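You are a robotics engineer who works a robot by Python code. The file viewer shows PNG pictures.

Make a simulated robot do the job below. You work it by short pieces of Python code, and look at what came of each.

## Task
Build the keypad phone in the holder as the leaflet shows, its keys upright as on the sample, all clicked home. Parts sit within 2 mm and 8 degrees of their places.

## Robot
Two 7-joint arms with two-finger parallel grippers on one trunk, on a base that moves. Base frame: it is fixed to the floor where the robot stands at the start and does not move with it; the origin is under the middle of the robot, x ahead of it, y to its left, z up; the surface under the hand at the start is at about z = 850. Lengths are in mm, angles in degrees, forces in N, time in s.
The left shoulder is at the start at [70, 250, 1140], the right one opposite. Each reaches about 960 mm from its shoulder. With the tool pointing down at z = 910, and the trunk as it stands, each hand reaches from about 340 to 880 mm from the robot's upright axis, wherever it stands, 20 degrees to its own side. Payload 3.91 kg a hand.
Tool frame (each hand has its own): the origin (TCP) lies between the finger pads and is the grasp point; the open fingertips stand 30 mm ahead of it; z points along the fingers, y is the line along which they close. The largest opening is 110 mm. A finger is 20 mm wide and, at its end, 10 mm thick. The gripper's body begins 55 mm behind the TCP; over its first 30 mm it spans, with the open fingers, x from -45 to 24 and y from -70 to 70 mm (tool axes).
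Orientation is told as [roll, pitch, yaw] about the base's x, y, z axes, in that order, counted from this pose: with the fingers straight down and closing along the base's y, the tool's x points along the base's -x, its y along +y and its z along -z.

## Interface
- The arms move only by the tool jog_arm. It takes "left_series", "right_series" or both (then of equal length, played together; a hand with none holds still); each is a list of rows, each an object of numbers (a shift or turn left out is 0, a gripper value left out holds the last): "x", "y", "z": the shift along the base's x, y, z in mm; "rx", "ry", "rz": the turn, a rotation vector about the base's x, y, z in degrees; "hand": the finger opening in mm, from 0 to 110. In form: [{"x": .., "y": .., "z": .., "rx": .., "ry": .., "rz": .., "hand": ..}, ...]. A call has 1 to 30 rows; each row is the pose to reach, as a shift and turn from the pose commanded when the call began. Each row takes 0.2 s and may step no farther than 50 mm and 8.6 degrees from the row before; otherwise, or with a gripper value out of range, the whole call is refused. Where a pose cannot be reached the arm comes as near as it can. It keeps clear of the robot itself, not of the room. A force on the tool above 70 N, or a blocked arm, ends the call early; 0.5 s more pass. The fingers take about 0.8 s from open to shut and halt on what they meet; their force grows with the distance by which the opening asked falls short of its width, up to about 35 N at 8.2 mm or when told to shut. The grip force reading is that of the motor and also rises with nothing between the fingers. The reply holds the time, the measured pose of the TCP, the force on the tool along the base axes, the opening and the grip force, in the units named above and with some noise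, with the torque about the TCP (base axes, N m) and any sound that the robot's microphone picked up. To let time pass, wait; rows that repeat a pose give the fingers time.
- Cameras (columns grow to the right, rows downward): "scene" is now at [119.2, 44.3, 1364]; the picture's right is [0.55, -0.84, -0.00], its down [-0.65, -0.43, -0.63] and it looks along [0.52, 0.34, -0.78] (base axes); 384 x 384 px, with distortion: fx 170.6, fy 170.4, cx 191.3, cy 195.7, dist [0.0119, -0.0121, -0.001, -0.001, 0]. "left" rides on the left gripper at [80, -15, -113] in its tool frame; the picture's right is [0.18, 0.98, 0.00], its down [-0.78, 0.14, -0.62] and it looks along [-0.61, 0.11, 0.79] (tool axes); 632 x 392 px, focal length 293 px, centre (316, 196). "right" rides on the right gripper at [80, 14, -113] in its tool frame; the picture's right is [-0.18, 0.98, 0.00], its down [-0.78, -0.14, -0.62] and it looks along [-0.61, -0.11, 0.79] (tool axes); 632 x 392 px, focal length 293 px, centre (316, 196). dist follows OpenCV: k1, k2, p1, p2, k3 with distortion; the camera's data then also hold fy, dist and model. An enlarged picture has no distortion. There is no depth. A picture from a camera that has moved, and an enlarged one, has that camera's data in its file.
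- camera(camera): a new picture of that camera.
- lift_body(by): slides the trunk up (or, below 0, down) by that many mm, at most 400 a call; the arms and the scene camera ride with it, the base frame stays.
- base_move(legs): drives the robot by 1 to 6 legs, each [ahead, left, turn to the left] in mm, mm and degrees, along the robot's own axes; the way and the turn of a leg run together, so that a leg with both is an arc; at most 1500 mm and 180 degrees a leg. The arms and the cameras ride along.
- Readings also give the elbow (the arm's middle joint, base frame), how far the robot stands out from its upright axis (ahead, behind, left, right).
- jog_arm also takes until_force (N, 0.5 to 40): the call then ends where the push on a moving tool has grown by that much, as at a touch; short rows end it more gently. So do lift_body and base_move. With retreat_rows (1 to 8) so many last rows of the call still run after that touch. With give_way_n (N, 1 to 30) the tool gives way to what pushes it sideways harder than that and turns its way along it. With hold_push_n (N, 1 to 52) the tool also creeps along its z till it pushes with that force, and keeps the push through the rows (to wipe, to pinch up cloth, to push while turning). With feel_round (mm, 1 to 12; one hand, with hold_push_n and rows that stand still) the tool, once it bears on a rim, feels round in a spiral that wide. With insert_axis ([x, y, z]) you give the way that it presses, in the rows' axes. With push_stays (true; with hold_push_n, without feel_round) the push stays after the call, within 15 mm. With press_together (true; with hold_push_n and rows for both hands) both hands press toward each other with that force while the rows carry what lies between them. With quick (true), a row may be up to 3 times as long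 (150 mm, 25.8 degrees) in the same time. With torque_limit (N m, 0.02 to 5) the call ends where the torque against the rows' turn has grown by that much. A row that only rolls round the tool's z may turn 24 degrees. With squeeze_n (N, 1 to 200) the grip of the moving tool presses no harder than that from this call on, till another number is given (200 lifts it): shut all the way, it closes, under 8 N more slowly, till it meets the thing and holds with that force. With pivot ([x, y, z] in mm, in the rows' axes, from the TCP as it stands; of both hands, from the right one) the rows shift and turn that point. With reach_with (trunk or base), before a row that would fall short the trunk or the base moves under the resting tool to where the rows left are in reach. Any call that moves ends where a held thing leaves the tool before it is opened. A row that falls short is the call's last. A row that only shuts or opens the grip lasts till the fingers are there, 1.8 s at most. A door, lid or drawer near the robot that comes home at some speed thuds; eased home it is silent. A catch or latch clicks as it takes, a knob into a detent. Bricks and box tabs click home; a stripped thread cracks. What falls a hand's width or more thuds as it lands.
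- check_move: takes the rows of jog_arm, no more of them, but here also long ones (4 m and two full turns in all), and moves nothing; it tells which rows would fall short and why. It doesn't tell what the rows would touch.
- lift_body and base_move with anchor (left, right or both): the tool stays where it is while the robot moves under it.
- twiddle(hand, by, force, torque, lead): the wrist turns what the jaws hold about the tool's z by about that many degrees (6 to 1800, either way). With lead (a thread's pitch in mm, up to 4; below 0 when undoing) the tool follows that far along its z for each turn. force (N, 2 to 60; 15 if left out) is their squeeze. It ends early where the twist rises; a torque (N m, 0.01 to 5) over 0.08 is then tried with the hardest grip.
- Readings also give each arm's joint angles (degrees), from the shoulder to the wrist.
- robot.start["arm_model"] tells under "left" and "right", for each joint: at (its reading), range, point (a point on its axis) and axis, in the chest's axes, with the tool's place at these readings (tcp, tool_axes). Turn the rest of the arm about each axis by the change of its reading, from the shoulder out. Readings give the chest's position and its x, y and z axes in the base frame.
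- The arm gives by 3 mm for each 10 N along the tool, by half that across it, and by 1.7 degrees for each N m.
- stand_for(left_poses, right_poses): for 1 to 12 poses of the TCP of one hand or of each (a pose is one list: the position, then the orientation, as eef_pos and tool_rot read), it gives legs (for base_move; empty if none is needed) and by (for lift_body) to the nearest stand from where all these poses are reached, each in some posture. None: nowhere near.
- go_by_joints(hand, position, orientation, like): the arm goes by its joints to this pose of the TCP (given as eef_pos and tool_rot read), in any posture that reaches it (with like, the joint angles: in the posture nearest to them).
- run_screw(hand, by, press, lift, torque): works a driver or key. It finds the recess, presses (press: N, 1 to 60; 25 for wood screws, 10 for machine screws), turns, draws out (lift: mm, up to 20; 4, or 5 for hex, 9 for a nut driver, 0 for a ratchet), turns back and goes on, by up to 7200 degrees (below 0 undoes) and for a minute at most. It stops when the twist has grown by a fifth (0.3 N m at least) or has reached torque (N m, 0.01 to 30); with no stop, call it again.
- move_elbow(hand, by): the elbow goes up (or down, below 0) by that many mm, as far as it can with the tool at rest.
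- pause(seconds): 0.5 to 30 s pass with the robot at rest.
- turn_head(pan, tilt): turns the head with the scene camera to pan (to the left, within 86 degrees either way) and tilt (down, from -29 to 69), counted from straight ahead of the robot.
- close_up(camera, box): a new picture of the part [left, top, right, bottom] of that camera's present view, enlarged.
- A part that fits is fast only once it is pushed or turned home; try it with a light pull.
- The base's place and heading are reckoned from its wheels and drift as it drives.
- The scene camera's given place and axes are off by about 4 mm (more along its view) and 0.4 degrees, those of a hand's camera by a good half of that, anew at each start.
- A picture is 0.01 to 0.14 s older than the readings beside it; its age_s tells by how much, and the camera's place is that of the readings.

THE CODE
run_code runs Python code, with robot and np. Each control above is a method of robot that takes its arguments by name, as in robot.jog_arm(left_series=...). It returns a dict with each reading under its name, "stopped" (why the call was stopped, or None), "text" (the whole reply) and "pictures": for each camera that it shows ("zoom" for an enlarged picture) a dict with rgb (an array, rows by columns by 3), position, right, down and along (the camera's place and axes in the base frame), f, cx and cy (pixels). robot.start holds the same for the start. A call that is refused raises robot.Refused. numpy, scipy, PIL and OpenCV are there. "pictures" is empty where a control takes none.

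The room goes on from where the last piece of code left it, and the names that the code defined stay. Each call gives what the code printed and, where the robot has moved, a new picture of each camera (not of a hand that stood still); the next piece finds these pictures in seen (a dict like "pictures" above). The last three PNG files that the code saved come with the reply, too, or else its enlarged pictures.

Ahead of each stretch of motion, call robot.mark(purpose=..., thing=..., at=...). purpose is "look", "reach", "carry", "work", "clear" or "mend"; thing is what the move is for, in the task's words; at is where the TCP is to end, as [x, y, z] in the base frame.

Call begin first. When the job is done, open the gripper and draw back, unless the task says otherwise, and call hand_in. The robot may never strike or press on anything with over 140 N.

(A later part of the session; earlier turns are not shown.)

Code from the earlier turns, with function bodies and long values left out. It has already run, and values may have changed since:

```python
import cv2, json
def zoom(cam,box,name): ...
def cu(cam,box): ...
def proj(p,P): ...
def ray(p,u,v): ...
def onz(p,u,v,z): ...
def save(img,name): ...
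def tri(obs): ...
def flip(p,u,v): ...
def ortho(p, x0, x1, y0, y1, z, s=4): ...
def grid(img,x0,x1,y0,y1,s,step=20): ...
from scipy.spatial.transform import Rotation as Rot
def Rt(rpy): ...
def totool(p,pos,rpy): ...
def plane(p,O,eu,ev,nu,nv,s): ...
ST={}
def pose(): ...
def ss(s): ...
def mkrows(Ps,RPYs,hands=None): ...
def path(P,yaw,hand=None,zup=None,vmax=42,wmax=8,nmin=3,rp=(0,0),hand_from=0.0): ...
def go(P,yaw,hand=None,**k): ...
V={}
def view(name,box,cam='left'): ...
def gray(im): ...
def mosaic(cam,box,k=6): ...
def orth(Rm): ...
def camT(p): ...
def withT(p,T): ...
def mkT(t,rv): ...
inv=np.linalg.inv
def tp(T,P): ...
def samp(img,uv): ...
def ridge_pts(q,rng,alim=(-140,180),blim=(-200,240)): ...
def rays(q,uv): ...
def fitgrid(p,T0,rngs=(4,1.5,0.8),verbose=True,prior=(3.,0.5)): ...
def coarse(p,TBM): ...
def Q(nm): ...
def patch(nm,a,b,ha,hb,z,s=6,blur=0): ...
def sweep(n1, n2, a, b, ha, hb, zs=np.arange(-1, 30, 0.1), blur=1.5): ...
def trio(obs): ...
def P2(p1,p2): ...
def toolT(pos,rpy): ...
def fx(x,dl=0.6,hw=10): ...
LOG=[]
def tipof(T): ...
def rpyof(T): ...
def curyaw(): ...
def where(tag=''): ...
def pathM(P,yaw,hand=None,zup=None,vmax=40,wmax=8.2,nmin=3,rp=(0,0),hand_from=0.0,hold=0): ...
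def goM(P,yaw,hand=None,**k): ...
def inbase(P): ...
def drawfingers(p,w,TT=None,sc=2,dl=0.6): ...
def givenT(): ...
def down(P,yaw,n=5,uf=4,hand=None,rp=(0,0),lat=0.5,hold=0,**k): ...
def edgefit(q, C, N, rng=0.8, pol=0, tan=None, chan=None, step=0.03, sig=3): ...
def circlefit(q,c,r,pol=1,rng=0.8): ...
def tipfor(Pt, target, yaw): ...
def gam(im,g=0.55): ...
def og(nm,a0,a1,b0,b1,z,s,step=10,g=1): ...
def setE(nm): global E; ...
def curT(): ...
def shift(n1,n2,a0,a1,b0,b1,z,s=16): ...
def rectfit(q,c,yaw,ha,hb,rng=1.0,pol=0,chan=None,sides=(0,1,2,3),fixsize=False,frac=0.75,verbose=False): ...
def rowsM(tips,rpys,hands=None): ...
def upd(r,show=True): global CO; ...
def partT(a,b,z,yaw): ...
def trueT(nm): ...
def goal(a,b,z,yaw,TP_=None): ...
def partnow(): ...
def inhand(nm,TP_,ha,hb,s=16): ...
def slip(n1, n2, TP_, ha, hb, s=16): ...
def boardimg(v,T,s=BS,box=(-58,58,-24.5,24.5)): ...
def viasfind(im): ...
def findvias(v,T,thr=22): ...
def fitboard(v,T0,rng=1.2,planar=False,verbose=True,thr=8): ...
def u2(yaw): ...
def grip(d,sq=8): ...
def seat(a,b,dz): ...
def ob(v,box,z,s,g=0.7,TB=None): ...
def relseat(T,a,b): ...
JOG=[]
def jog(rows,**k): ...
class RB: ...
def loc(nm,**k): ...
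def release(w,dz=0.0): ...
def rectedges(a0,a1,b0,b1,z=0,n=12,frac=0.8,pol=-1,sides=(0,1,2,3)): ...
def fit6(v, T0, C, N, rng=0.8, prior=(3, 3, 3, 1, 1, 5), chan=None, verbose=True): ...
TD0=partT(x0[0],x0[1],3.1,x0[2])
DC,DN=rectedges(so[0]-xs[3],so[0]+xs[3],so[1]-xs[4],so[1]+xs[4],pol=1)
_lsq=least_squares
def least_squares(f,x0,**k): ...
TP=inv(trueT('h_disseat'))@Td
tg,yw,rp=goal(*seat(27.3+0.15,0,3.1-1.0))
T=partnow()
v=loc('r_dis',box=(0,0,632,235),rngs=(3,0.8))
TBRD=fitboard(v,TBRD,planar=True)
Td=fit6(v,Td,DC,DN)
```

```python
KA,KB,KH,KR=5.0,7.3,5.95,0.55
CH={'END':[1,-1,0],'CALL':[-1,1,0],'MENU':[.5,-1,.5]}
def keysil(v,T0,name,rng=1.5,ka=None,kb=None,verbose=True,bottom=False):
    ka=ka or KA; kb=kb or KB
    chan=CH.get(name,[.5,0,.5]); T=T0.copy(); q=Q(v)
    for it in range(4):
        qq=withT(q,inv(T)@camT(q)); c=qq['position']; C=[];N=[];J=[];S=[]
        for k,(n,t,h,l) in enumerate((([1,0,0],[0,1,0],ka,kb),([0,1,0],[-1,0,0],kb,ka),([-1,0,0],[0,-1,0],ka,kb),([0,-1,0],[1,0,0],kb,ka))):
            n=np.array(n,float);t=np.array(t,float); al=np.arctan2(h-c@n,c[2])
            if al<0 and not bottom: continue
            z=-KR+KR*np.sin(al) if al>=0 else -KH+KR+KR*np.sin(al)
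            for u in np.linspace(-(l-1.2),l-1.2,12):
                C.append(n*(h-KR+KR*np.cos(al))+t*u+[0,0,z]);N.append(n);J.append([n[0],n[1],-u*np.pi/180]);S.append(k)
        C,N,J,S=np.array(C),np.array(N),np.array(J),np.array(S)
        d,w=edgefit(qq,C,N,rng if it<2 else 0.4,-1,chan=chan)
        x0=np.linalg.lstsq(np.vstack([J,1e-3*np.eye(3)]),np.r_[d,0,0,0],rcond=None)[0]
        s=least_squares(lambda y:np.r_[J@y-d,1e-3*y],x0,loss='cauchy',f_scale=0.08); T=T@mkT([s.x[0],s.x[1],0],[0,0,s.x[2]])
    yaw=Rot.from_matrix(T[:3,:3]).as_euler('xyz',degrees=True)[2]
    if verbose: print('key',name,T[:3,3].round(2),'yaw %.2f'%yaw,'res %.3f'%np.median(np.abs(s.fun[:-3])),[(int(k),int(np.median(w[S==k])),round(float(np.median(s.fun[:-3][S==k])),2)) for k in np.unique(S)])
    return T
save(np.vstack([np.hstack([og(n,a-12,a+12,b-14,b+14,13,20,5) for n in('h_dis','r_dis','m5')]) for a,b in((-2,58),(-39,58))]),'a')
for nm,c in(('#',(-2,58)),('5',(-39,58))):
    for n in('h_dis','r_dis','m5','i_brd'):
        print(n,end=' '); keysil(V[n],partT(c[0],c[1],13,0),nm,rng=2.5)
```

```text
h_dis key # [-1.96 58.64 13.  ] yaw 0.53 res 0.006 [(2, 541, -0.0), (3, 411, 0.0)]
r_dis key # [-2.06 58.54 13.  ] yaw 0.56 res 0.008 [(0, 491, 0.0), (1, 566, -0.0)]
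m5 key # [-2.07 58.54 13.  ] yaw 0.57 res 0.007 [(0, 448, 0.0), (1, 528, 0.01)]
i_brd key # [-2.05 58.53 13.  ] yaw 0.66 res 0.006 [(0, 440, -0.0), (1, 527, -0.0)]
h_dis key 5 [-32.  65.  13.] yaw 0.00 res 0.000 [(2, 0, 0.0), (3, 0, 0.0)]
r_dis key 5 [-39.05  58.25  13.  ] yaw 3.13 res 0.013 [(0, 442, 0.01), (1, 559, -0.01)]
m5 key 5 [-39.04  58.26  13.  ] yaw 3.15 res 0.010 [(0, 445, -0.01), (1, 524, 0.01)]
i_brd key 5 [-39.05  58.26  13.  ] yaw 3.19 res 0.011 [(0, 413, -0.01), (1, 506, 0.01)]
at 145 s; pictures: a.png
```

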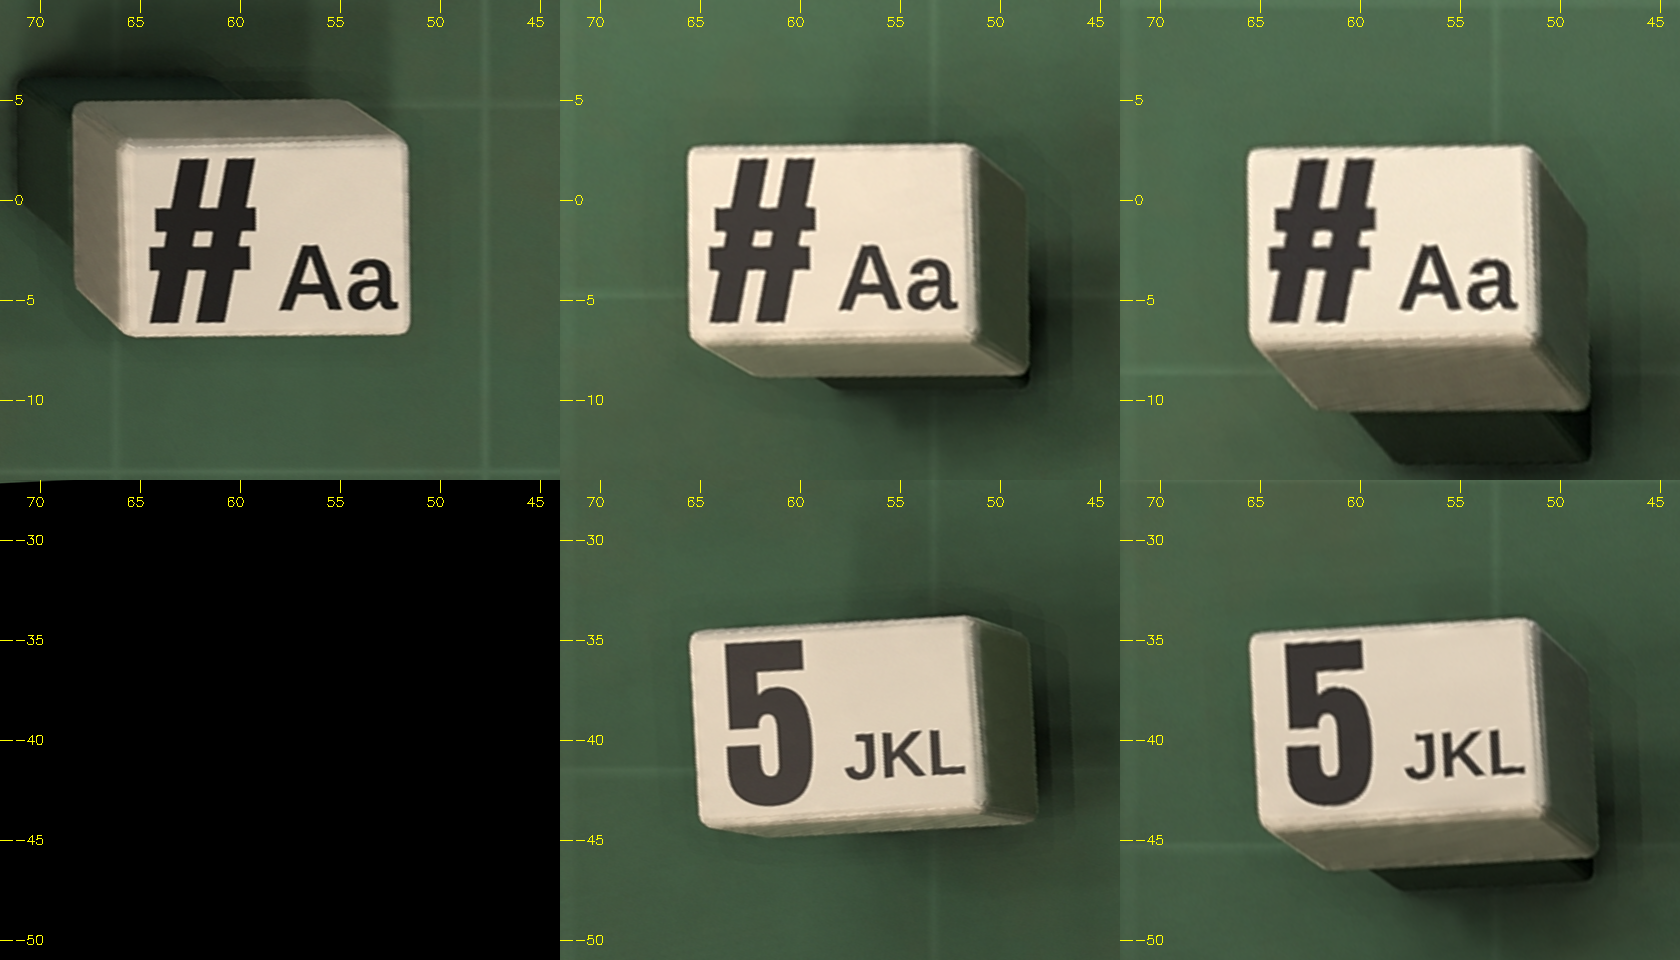

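```python
KA,KB=4.95,7.25
def texof(v,T,s=20,ha=4.2,hb=6.4):
    A,B=np.meshgrid(np.arange(-ha,ha+1e-6,1/s*1.5),np.arange(-hb,hb+1e-6,1/s*1.5),indexing='ij')
    P=np.stack([A,B,0*A],-1); q=Q(v); g=cv2.GaussianBlur(q['rgb'].astype(np.float32).mean(2),(0,0),1.2)
    return P,samp(g,proj(q,tp(T,P)))
def lnorm(I):
    I=np.nan_to_num(I).astype(np.float32); I=np.log(I+8); I=I-cv2.GaussianBlur(I,(0,0),12); return I/I.std()
def fittex(v,T0,tex,rng=2.0,prior=(3,3,1.5,0.7,0.7,5),verbose=True,mask=None):
    P,I0=tex; q=Q(v); g=cv2.GaussianBlur(q['rgb'].astype(np.float32).mean(2),(0,0),1.2); J0=lnorm(I0)
    m=np.ones(J0.shape,bool) if mask is None else mask
    best=None; Ps=P[::3,::3]; Js=J0[::3,::3]
    for da in np.arange(-rng,rng+.01,0.25):
        for db in np.arange(-rng,rng+.01,0.25):
            I=np.nan_to_num(samp(g,proj(q,tp(T0,Ps+[da,db,0])))); I=I-I.mean(); c=(I*Js).mean()/(I.std()+1e-6)
            if best is None or c>best[0]: best=(c,da,db)
    def res(x):
        I=lnorm(samp(g,proj(q,tp(T0@mkT(x[:3],x[3:]),P)))); return np.r_[(I-J0)[m]*0.25,x/np.array(prior)]
    s=least_squares(res,[best[1]+1e-3,best[2]+1e-3,0.1,0.1,0.1,0.1],loss='soft_l1',f_scale=0.1,diff_step=None,x_scale=[1,1,3,3,3,5])
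    T=T0@mkT(s.x[:3],s.x[3:]); cc=1-0.5*np.mean((s.fun[:-6]*4)**2)
    if verbose: print('tex cc %.3f'%cc,'pose',T[:3,3].round(2),Rot.from_matrix(T[:3,:3]).as_euler('xyz',degrees=True).round(2))
    return T,cc
T5=keysil(V['m5'],partT(-39,58.3,13,3),'5'); tx=texof(V['m5'],T5)
fittex(V['i_brd'],T5@mkT([0.5,0.3,0.4],[0,0,1]),tx); fittex(V['r_dis'],T5@mkT([0.5,0.3,-0.4],[0,0,1]),tx)
KEY={}
KEY['CALL']=keysil(V['r_dis'],partT(3.3,-68.8,6,195),'CALL')
KEY['END']=keysil(V['r_dis'],partT(-39.2,96,13,-1),'END')
def yawof(T,near=0):
    y=Rot.from_matrix(T[:3,:3]).as_euler('xyz',degrees=True)[2]; return y+360*np.round((near-y)/360)
def footprint(v,P,yaw,w,z,half=32,s=10):
    im=og(v,P[0]-half,P[0]+half,P[1]-half,P[1]+half,z,s,5,0.7); ea=u2(yaw);eb=u2(yaw+90)
    for sg in(-1,1):
        pts=[np.array(P)+ea*i+eb*sg*j for i,j in((-10,w/2),(10,w/2),(10,w/2+11),(-10,w/2+11))]
        cv2.polylines(im,[np.array([[(P[1]+half-p[1])*s,(P[0]+half-p[0])*s] for p in pts]).round().astype(np.int32)],True,(255,60,60),1)
    return im
yw=yawof(KEY['CALL'],195)-270; c=KEY['CALL'][:3,3]
print(robot.check_move(left_series=rowsM([[c[0],c[1],14],[0,-20,35],[-9.8,7,24]],[[0,0,yw],[0,0,10],[0,0,90]]))['text'])
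save(footprint('r_dis',c,yw,16,6),'a')
```

```text
key 5 [-38.99  58.32  13.  ] yaw 3.11 res 0.014 [(0, 446, 0.0), (1, 526, 0.01)]
tex cc 0.994 pose [-39.1  58.1  13.4] [-0.01  0.23  3.52]
tex cc 0.978 pose [-38.94  58.52  12.64] [ 0.06 -0.    3.88]
key CALL [  3.36 -68.96   6.  ] yaw -166.86 res 0.012 [(1, 162, -0.01), (2, 154, 0.01)]
key END [-39.2   96.32  13.  ] yaw -1.09 res 0.012 [(0, 407, 0.01), (1, 398, -0.0)]
every row is in reach
at 145 s; pictures: scene, a.png
```

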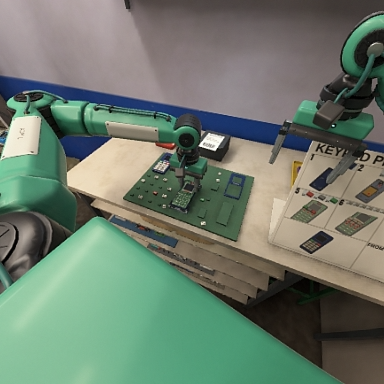

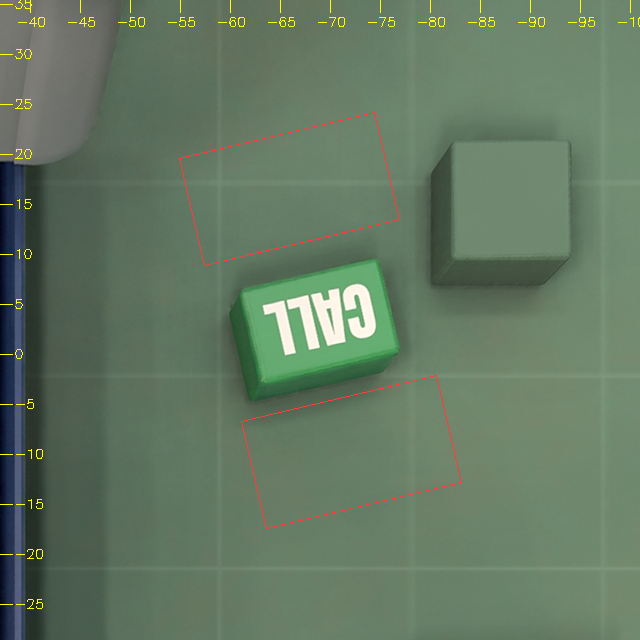

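```python
def fittex(v,T0,tex,rng=2.0,prior=(3,3,1.5,0.7,0.7,5),verbose=True,mask=None):
    P,I0=tex; q=Q(v); g=cv2.GaussianBlur(q['rgb'].astype(np.float32).mean(2),(0,0),1.2); J0=lnorm(I0)
    m=np.ones(J0.shape,bool) if mask is None else mask
    best=None; Ps=P[::3,::3]; Js=J0[::3,::3]; ms=m[::3,::3]
    for da in np.arange(-rng,rng+.01,0.25):
        for db in np.arange(-rng,rng+.01,0.25):
            I=np.log(np.nan_to_num(samp(g,proj(q,tp(T0,Ps+[da,db,0]))))+8)[ms]; I=I-I.mean(); c=(I*Js[ms]).mean()/(I.std()+1e-6)
            if best is None or c>best[0]: best=(c,da,db)
    f=lambda x:(lnorm(samp(g,proj(q,tp(T0@mkT(x[:3],x[3:]),P))))-J0)[m].astype(float)
    x=np.array([best[1],best[2],0,0,0,0.]); h=np.array([.02,.02,.04,.2,.2,.2]); W=np.diag(1/np.array(prior,float)**2)
    for it in range(14):
        r=f(x); Jm=np.stack([(f(x+h*e)-f(x-h*e))/(2*h@e) for e in np.eye(6)],1)
        w=1/(1+(r/0.4)**2); k=0.5
        dx=-np.linalg.solve(k*(Jm.T*w)@Jm+W,k*(Jm.T*w)@r+W@x); x+=dx
        if np.abs(dx/h).max()<0.1: break
    T=T0@mkT(x[:3],x[3:]); cc=1-0.5*np.mean(f(x)**2)
    if verbose: print('tex cc %.3f'%cc,'pose',T[:3,3].round(2),Rot.from_matrix(T[:3,:3]).as_euler('xyz',degrees=True).round(2))
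    return T,cc
fittex(V['i_brd'],T5@mkT([0.5,0.3,0.4],[0,0,1]),tx); fittex(V['r_dis'],T5@mkT([0.5,0.3,-0.4],[0,0,1]),tx)
def slim():
    for n in list(V):
        if n not in KEEP and n not in LOG[-8:] and 'rgb' in V[n]: V[n].pop('rgb')
KEEP={'h_brd','r_dis','m5','i_brd','h_earseat','h_dis','v0','v1','w1','c_brd','h_ear','r0'}
robot.mark(purpose="reach",thing="CALL key",at=inbase([c[0],c[1],3.8]))
goM([c[0],c[1],14],yw,hand=16,zup=40,nmin=10,hand_from=0.25,hold=1)
v=loc('h_CALL',box=(100,0,530,235)); Tk=keysil(v,KEY['CALL'],'CALL'); TEX={'CALL':texof(v,Tk)}; KEY['CALL']=Tk
save(footprint(v,Tk[:3,3],yw,16,6),'a')
```

```text
tex cc 0.997 pose [-39.07  58.17  13.26] [-0.13 -0.04  3.08]
tex cc 0.991 pose [-39.1   57.88  13.78] [-0.38 -0.06  3.1 ]
t 149.7 pos [461.9, 223.4, 903.6] rot [0.2, 0.4, -67.1] F [-1.0, 0.2, -0.6] M [-0.01, 0.0, -0.02] w 15.8 gf 0.0 stop None ["left joints allow a turn about the tool's z of: [170.0, -160.0]"]
  est tip(mat) [  4.06 -67.89  12.03] rpy [  0.34   0.15 -76.98]
grid n 301 inl 301 sd 0.039 shift [ 0.09 -0.76  1.8  -0.16  0.29  0.01] sig [0.019 0.026 0.018 0.008 0.005 0.003]
h_CALL tip(mat) [  3.44 -69.06  13.86] rpy [ 2.000e-02  6.000e-02 -7.697e+01]
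   cam-in-read-tool [  81.4   -13.1  -113.18] given-vs-true cam [ 2.53 -2.51  1.  ]
key CALL [  3.03 -68.88   6.  ] yaw -176.98 res 0.107 [(1, 2, -0.0), (2, 2, -0.0)]
at 150 s; pictures: scene, left, a.png
```

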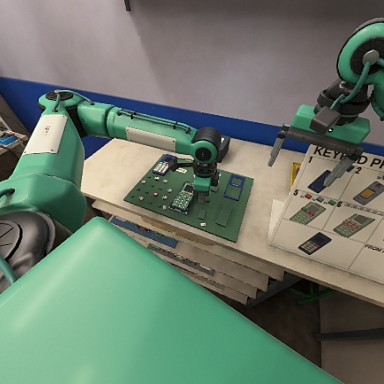

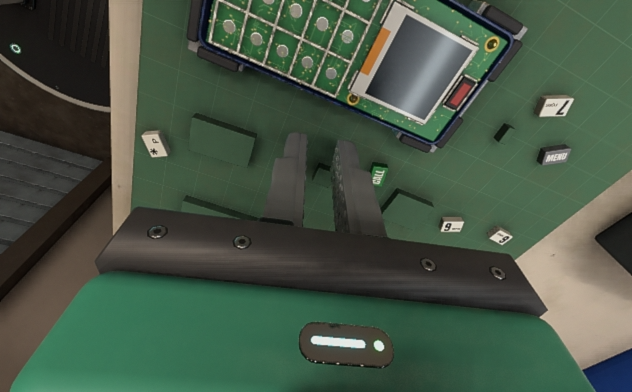

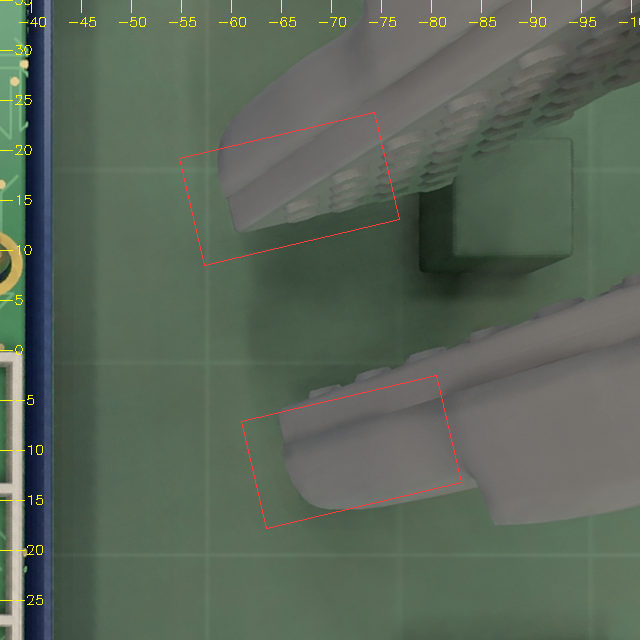

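```python
print(JOG[-1]); print(ST['left_joint angles'],ST['chest position'])
v=loc('h_CALL2',box=(0,0,632,250))
save(og(v,-100,150,-170,30,6,5,20,0.8),'a')
Sx=mosaic('scene',[120,140,262,250]); save(cv2.resize(Sx['rgb'],None,fx=2,fy=2,interpolation=cv2.INTER_CUBIC),'c')
TBRD=fitboard(v,TBRD,planar=True)
```

```text
{'last': {'x': 0.527, 'y': -0.009, 'z': -4.04, 'rx': 0.193, 'ry': -0.083, 'rz': 0.017}, 'n': 6, 'k': {'until_force': 3.5}, 'stopped': None, 't': 131.0, 'read': ([496.5, 291.8, 911.6], [-0.3, -0.1, -80.8]), 'j': [96.0, 61.2, -99.9, 118.9, 90.3, -84.5, -23.4]}
[93.6, 54.2, -99.2, 125.4, 87.7, -83.9, 4.0] [4.7, 1.7, 1125.3]
grid n 442 inl 442 sd 0.039 shift [-0.02 -0.02  0.01  0.01 -0.01 -0.  ] sig [0.013 0.019 0.01  0.005 0.003 0.003]
h_CALL2 tip(mat) [  3.43 -69.06  13.87] rpy [ 3.000e-02  7.000e-02 -7.697e+01]
   cam-in-read-tool [  81.4   -13.1  -113.18] given-vs-true cam [ 2.54 -2.5   0.98]
board n 91 px 0.10 pose [-5.17 -9.37 19.96] [-0.03  0.01 -0.16]
at 150 s; pictures: a.png, c.png
```

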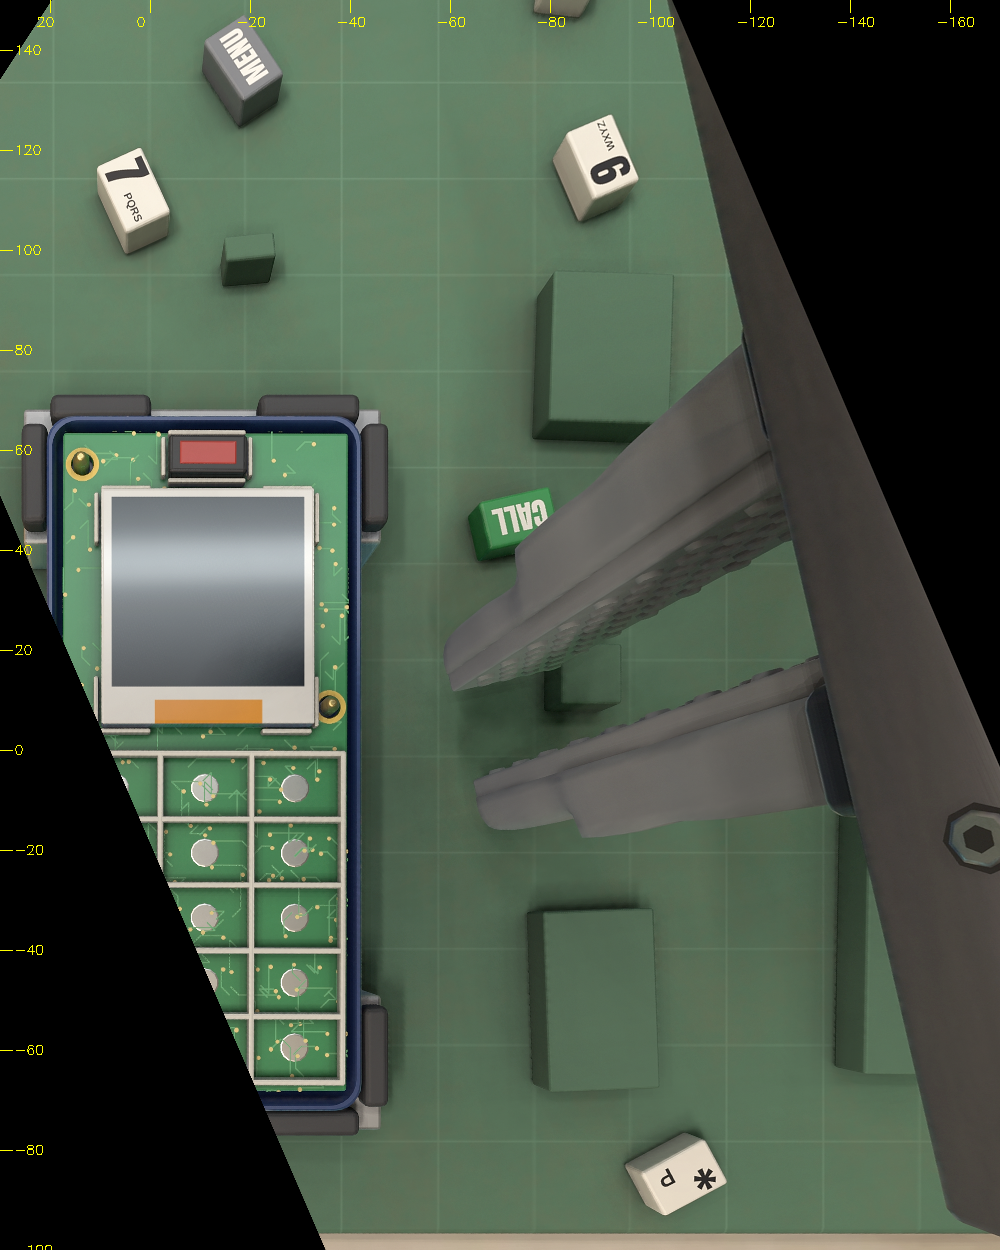

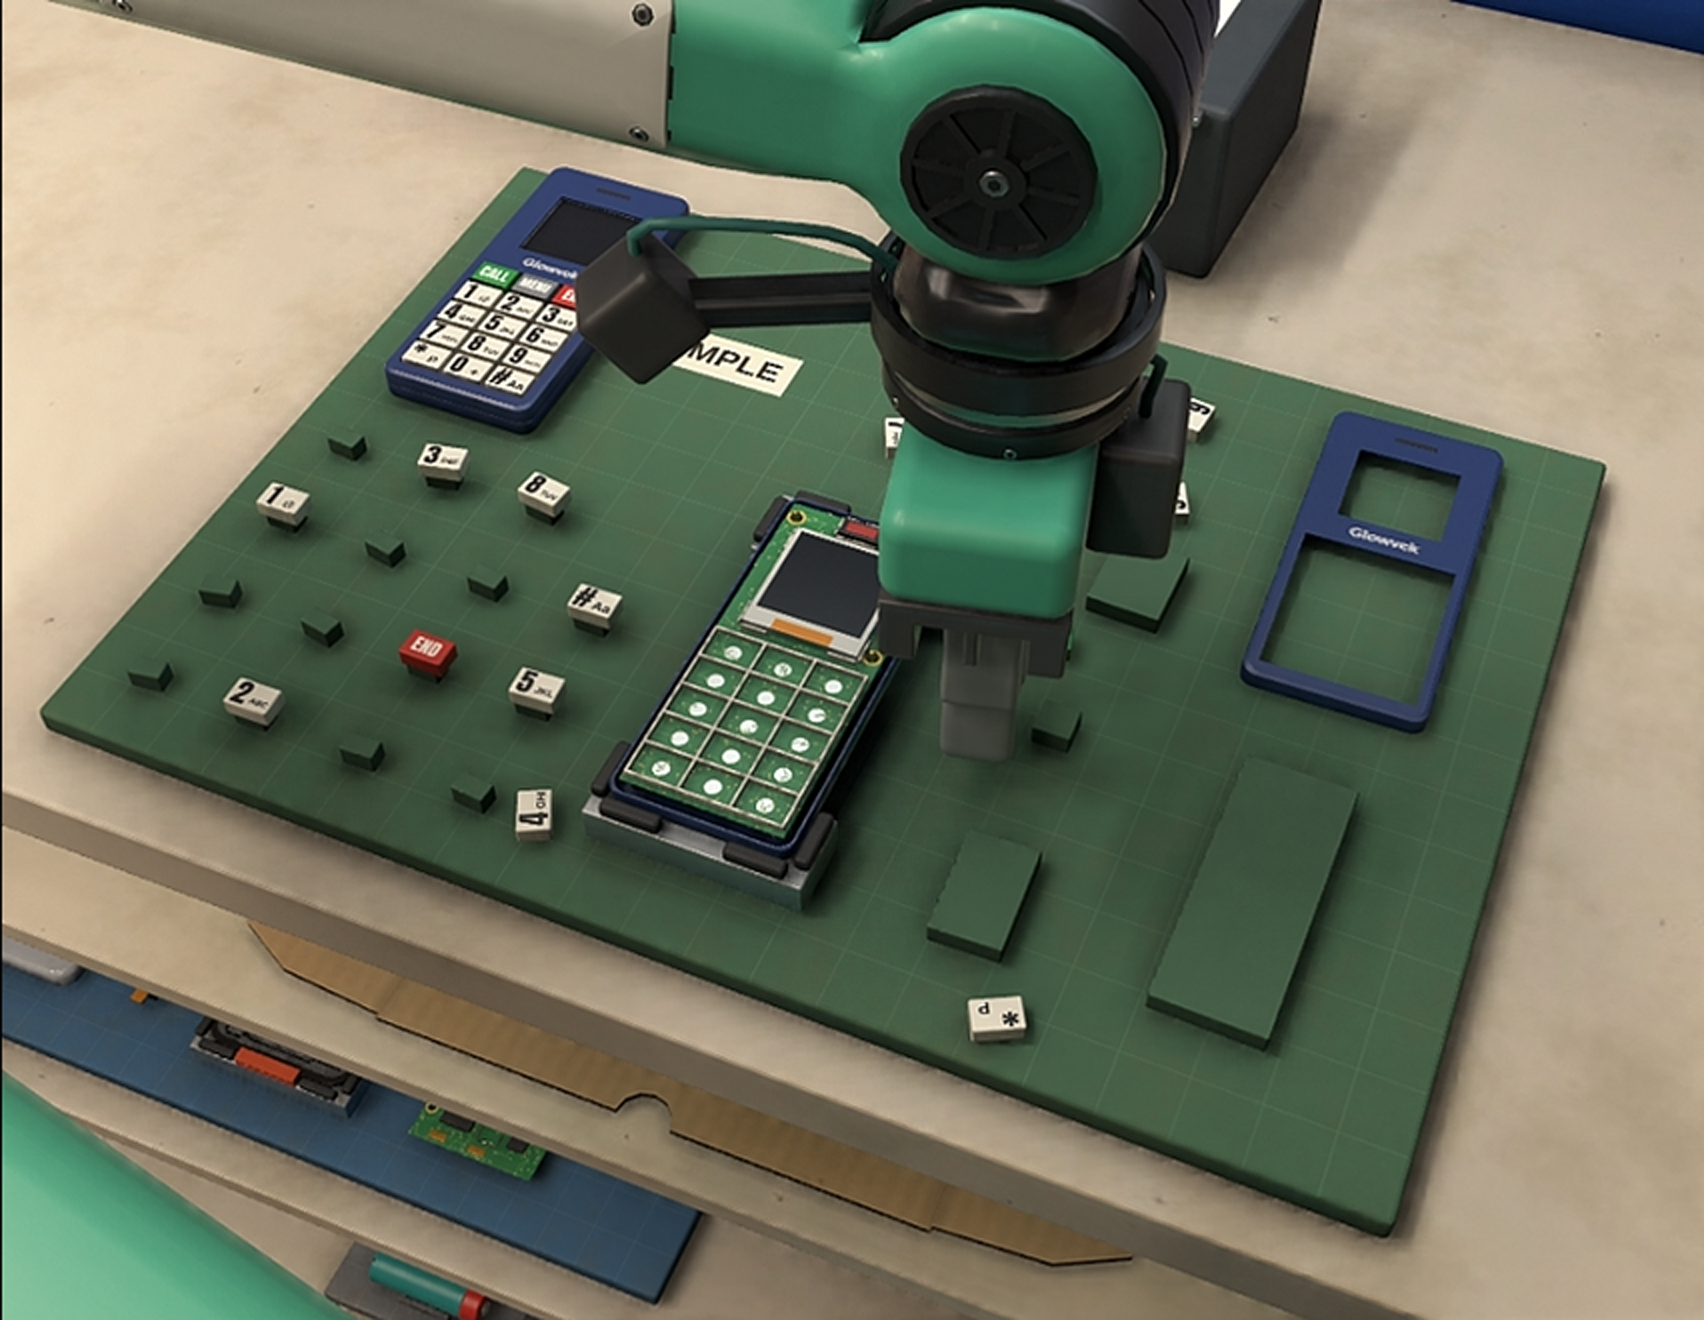

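```python
robot.mark(purpose="reach",thing="CALL key",at=inbase([46.3,-73.5,3.8]))
goM([46.3,-73.5,16],10.5,hand=21,zup=27,nmin=10,hand_from=0.1,hold=1)
v=loc('h_CALL3',box=(100,0,530,235)); Tk=keysil(v,partT(46.3,-73.5,6,190.5),'CALL',rng=2); KEY['CALL']=Tk; TEX['CALL']=texof(v,Tk)
save(footprint(v,Tk[:3,3],yawof(Tk,190)-180,21,6),'a')
```

```text
t 153.6 pos [506.6, 227.0, 907.0] rot [0.3, 0.1, 20.2] F [1.0, 0.3, -0.1] M [0.02, 0.0, 0.01] w 20.4 gf 0.0 stop None ["left joints allow a turn about the tool's z of: [250.0, -80.0]"]
  est tip(mat) [ 47.95 -73.24  17.23] rpy [-0.04  0.26 10.33]
grid n 363 inl 363 sd 0.046 shift [-1.66  0.71 -0.37  0.23 -0.21  0.04] sig [0.028 0.023 0.026 0.006 0.01  0.003]
h_CALL3 tip(mat) [ 46.8  -71.87  17.26] rpy [1.500e-01 1.000e-02 1.037e+01]
   cam-in-read-tool [  80.43  -12.73 -112.23] given-vs-true cam [ 0.67  0.26 -0.43]
key CALL [ 46.56 -74.03   6.  ] yaw -167.19 res 0.011 [(2, 104, 0.01), (3, 94, 0.01)]
at 154 s; pictures: scene, left, a.png
```

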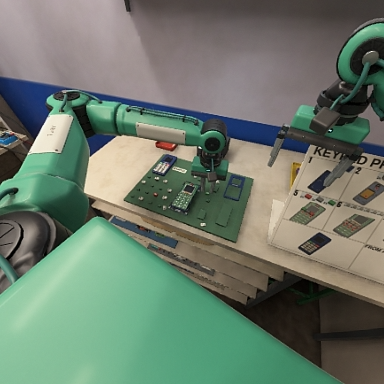

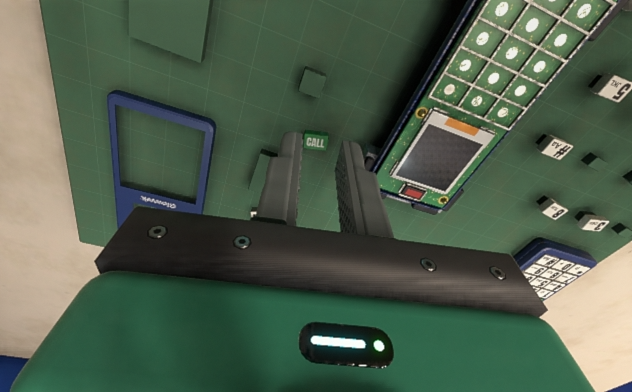

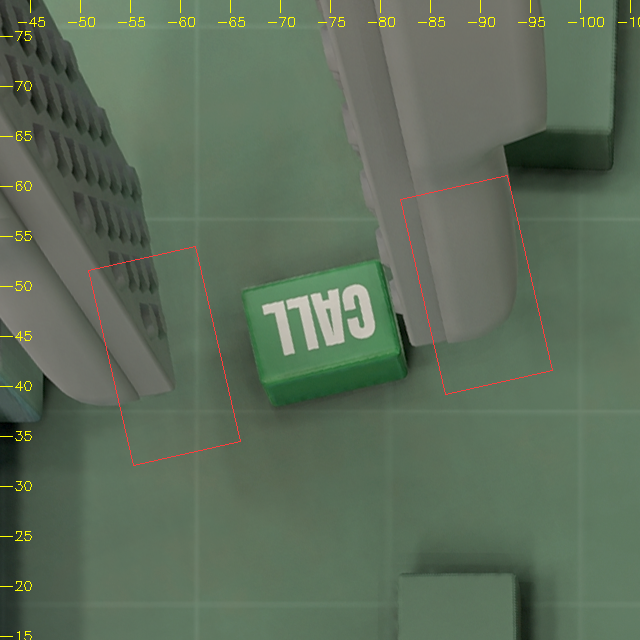

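```python
print([k for k in V if 'rgb' in V[k]])
save(cv2.resize(gam(V['h_CALL3']['rgb'],0.7),None,fx=0.5,fy=0.5,interpolation=cv2.INTER_AREA),'a')
save(footprint('h_CALL3',KEY['CALL'][:3,3],12.8,20.4,6),'b')
print(V['h_CALL3']['rgb'].shape)
```

```text
['v1', 'v0', 'r0', 's0', 's1', 'h_spk', 'g_spk', 'c_spk', 'h_spkseat', 'p_spk', 'i_spk', 'i_spk2', 'i_spk3', 'r_spk', 'pr_spk', 'pr_spk2', 'h_bat', 'g_bat', 'c_bat', 'h_batseat', 'i_bat', 'i_bat2', 'w1', 'r_bat', 'r_bat2', 'r_bat3', 'r_bat4', 'r_bat5', 'r_bat6', 'r_bat7', 'r_bat8', 'm1', 'm2', 'm3', 'm4', 'm5', 'h_brd', 'g_brd', 'c_brd', 'h_brdseat', 'i_brd', 'h_ear', 'g_ear', 'c_ear', 'h_earseat', 'p_ear', 'i_ear', 'i_ear2', 'h_dis', 'g_dis', 'c_dis', 'h_disseat', 'i_dis', 'i_dis2', 'r_dis', 'h_CALL', 'h_CALL2', 'h_CALL3']
(1410, 2580, 3)
at 154 s; pictures: a.png, b.png
```

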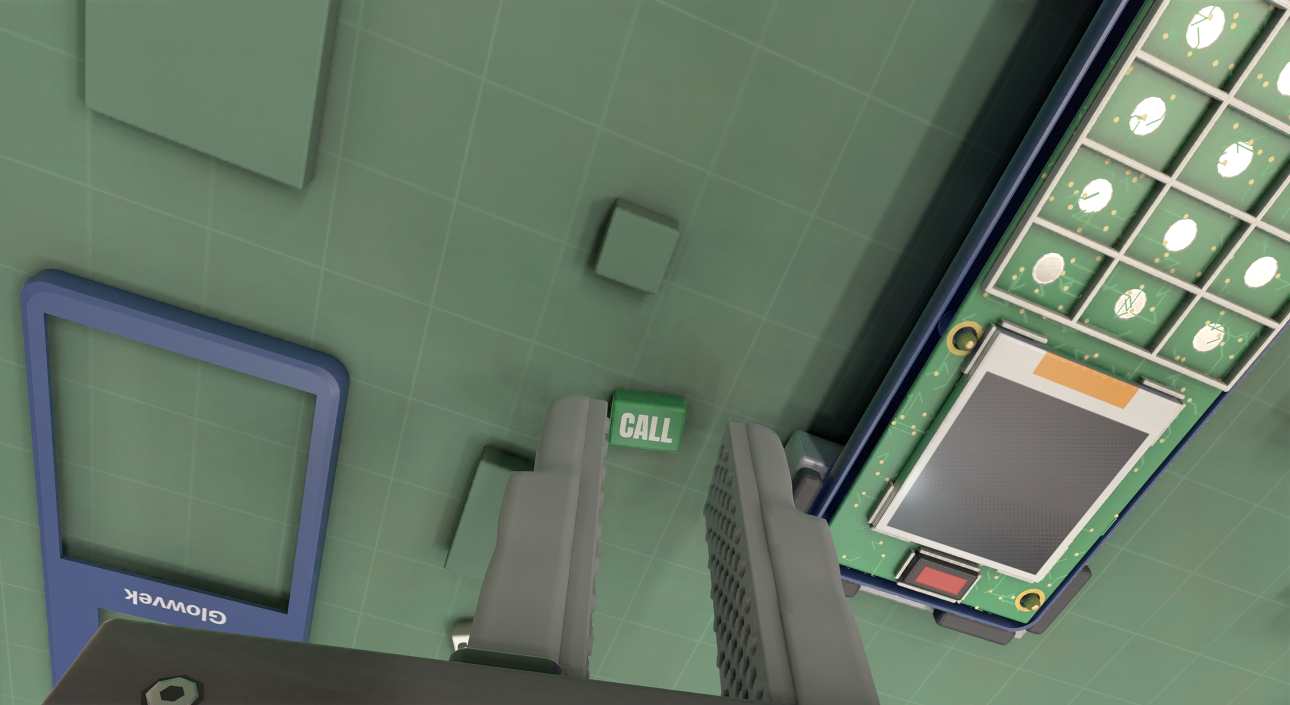

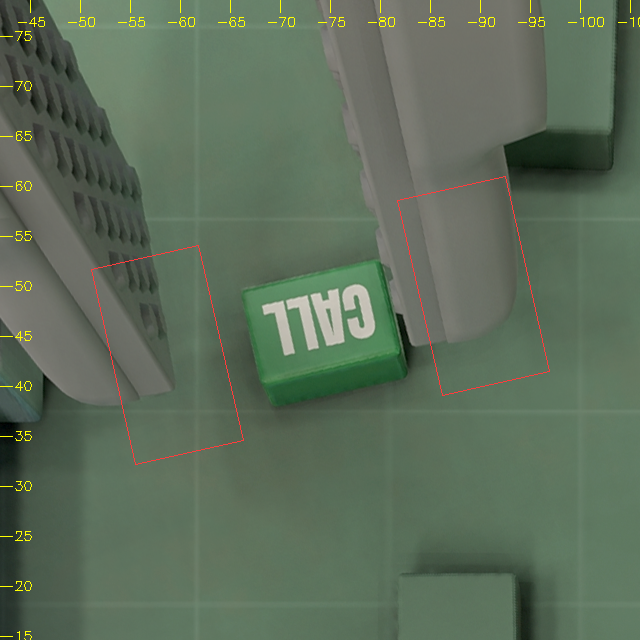

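```python
K=KEY['CALL']; P=K[:3,3]+[0,0,-2.2]-1.0*u2(12.8)
robot.mark(purpose='reach',thing='CALL key',at=inbase(P))
down(P,12.8,n=4,uf=3.5,lat=.3,hold=1)
v=loc('g_CALL'); where('true')
T,cc=fittex('g_CALL',K,TEX['CALL'],prior=(3,3,.05,.1,.1,5))
save(cv2.resize(gam(V['g_CALL']['rgb'],0.7),None,fx=0.5,fy=0.5,interpolation=cv2.INTER_AREA),'a')
```

```text
t 155.0 pos [505.2, 223.4, 891.9] rot [0.3, 0.3, 22.5] F [0.1, 0.0, -0.1] M [0.0, 0.0, -0.03] w 20.4 gf 0.0 stop None ["left joints allow a turn about the tool's z of: [260.0, -80.0]"]
  est tip(mat) [ 44.73 -75.24   2.16] rpy [ 0.15  0.22 12.67]
grid n 340 inl 340 sd 0.041 shift [ 0.1   0.51  1.14 -0.05 -0.1  -0.05] sig [0.022 0.018 0.017 0.004 0.008 0.003]
g_CALL tip(mat) [ 45.12 -74.91   3.41] rpy [ 0.08  0.13 12.61]
   cam-in-read-tool [  80.49  -10.9  -115.64] given-vs-true cam [-0.07  1.56  1.82]
true tip(mat) [ 45.12 -74.91   3.41] rpy [ 0.08  0.13 12.61]
tex cc 0.995 pose [ 46.58 -74.02   5.98] [ 3.000e-02 -1.000e-02 -1.672e+02]
at 155 s; pictures: scene, left, a.png
```

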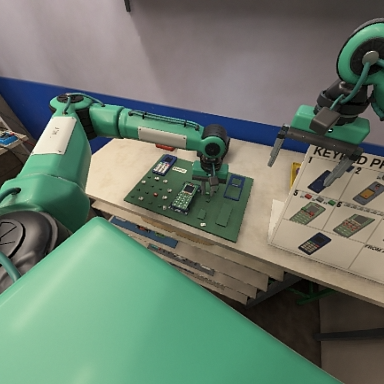

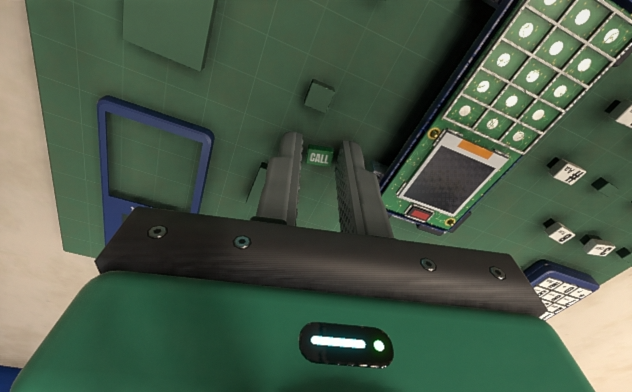

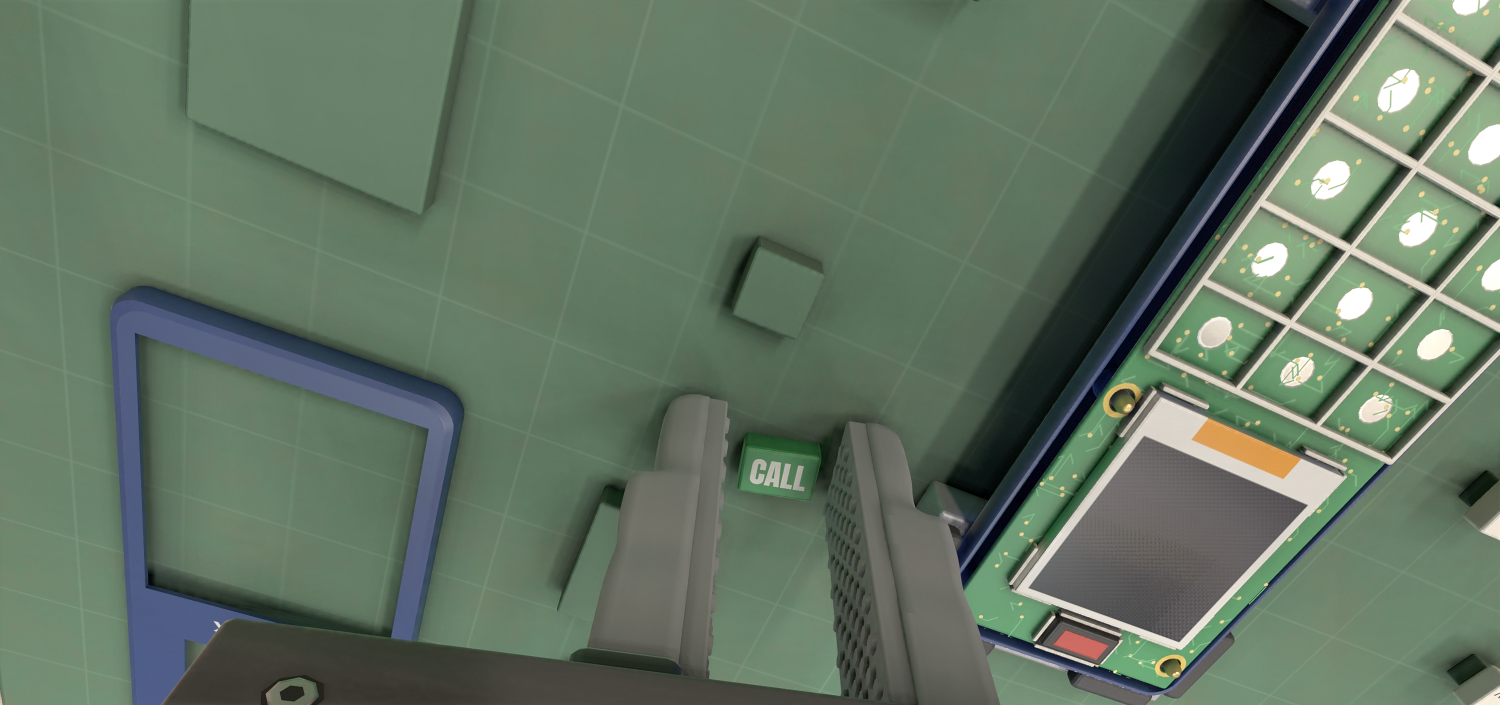

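```python
TEX['CALL']=texof('g_CALL',K); 
d=0.45*u2(102.8)+0.7*u2(12.8)+[0,0,0.2]
grip(d,12)
v=loc('c_CALL')
T,cc=fittex('c_CALL',K,TEX['CALL'])
TP=inv(trueT('c_CALL'))@T
print('in hand',TP[:3,3].round(2))
save(cv2.resize(gam(V['c_CALL']['rgb'][600:1300,1100:2100],0.7),None,fx=1,fy=1,interpolation=cv2.INTER_AREA),'a')
```

```text
t 156.1 pos [504.1, 224.3, 893.1] rot [0.2, 0.2, 22.8] F [0.2, 0.2, 0.8] M [0.01, -0.01, -0.01] w 13.8 gf 9.9 stop None ["left joints allow a turn about the tool's z of: [260.0, -80.0]"]
grid n 339 inl 339 sd 0.043 shift [ 1.27 -0.23 -1.68  0.1  -0.08  0.03] sig [0.022 0.019 0.017 0.005 0.009 0.003]
c_CALL tip(mat) [ 45.72 -73.81   3.09] rpy [ 0.06 -0.07 12.95]
   cam-in-read-tool [  79.88  -13.49 -112.87] given-vs-true cam [-0.21 -0.6   0.72]
tex cc 0.959 pose [ 46.87 -73.53   5.64] [-2.1000e-01  1.6000e-01 -1.6652e+02]
in hand [-1.190e+00  2.000e-02  2.745e+01]
at 156 s; pictures: scene, left, a.png
```

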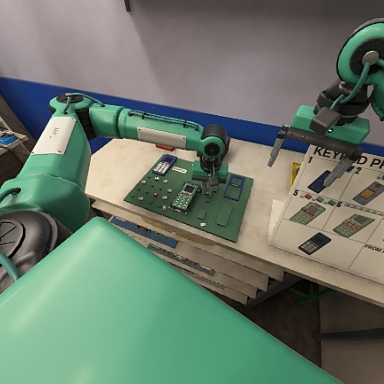

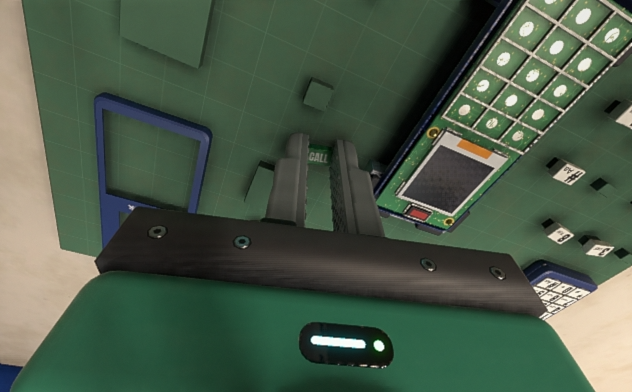

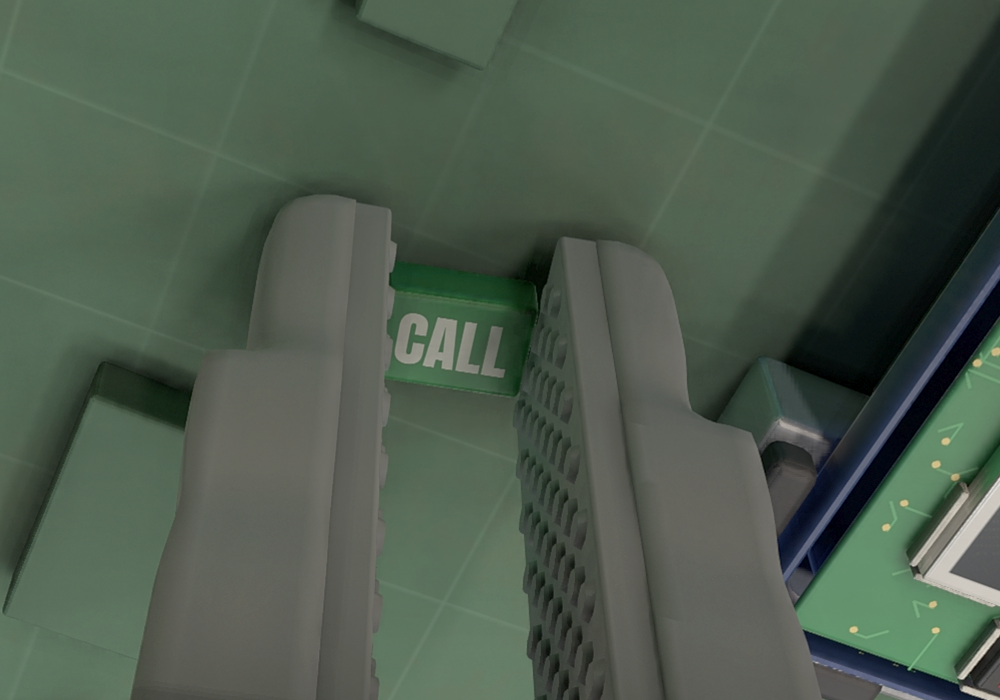

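```python
T,cc=fittex('c_CALL',K,TEX['CALL'],prior=(3,3,.05,.3,.3,5))
TP=inv(trueT('c_CALL'))@T
print('in hand',TP[:3,3].round(2))
TEXH=texof('c_CALL',T)
def cell(row,col): return (-4.6-11.78*row, 16.36*(1-col))
def goalu(a,b,dz,near):
    P,y,rp=goal(*seat(a,b,dz)); y=y+360*np.round((near-y)/360); return P,y,rp
CELL=cell(0,0)
P,y,rp=goalu(*CELL,13.0,-180); print(P,y,rp)
robot.mark(purpose='carry',thing='CALL key',at=inbase(goalu(*CELL,6,-180)[0]))
goM(P,y,zup=38,hold=2)
v=loc('h_CALLs')
TBRD=fitboard('h_CALLs',TBRD,planar=True)
Tk,cc=fittex('h_CALLs',trueT('h_CALLs')@TP,TEXH,prior=(1,1,.3,.5,.5,3))
relseat(Tk,*CELL)
save(cv2.resize(gam(V['h_CALLs']['rgb'],0.7),None,fx=0.5,fy=0.5,interpolation=cv2.INTER_AREA),'a')
```

```text
tex cc 0.958 pose [ 46.69 -73.61   5.98] [  -0.      0.   -166.58]
in hand [-1.000e+00 -2.000e-02  2.711e+01]
[-8.72560551  6.97605685 30.06191239] -180.63395578921165 (np.float64(0.052031265710255174), np.float64(-0.0693097647462427))
Traceback (most recent call last):
  File "code87", line 11, in <module>
    goM(P,y,zup=38,hold=2)
    ~~~^^^^^^^^^^^^^^^^^^^
  File "code16", line 52, in goM
    rows=pathM(P,yaw,hand,**k); r=upd(robot.jog_arm(left_series=rows,**jk)); YAW[0]=yaw; where('  est'); return r
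  File "code16", line 46, in pathM
    assert ok,'too long'
           ^^
AssertionError: too long
at 156 s; pictures: none, as the robot has not moved
```

```python
goM(P,y,zup=38,hold=2,wmax=8.5)
v=loc('h_CALLs')
TBRD=fitboard('h_CALLs',TBRD,planar=True)
Tk,cc=fittex('h_CALLs',trueT('h_CALLs')@TP,TEXH,prior=(1,1,.3,.5,.5,3))
relseat(Tk,*CELL)
save(cv2.resize(gam(V['h_CALLs']['rgb'],0.7),None,fx=0.5,fy=0.5,interpolation=cv2.INTER_AREA),'a')
```

```text
t 162.1 pos [437.6, 295.2, 920.6] rot [0.4, 0.0, -170.8] F [-0.2, -0.1, 0.1] M [-0.01, -0.02, 0.03] w 13.8 gf 9.7 stop None ['left_mean force: [0.28, 0.19, 0.17]', 'right_mean force: [0.4, -0.25, 0.1]', "left joints allow a turn about the tool's z of: [60.0, -280.0]"]
  est tip(mat) [-7.69  7.17 30.21] rpy [  0.48   0.3  179.35]
grid n 538 inl 537 sd 0.044 shift [-1.02 -1.84 -0.57  0.22  0.5   0.03] sig [0.02  0.016 0.015 0.003 0.007 0.002]
h_CALLs tip(mat) [-9.98  5.84 30.28] rpy [  0.26  -0.21 179.38]
   cam-in-read-tool [  79.74  -16.18 -112.92] given-vs-true cam [-1.52 -3.36  1.33]
Traceback (most recent call last):
  File "code88", line 3, in <module>
    TBRD=fitboard('h_CALLs',TBRD,planar=True)
  File "code60", line 26, in fitboard
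    P=findvias(v,T,thr); uv=proj(q,tp(T,P))
  File "code60", line 12, in findvias
    s=16; box=(-60,60,-26,26); im=boardimg(v,T,s,box).astype(np.float32)
                                  ~~~~~~~~^^^^^^^^^^^
  File "code60", line 5, in boardimg
    return ortho(withT(v,inv(T)@v['T']),*box,0,s)
                                ~^^^^^
TypeError: string indices must be integers, not 'str'
at 162 s; pictures: scene, left, 1693_zoom.png, 1694_zoom.png, 1695_zoom.png
```

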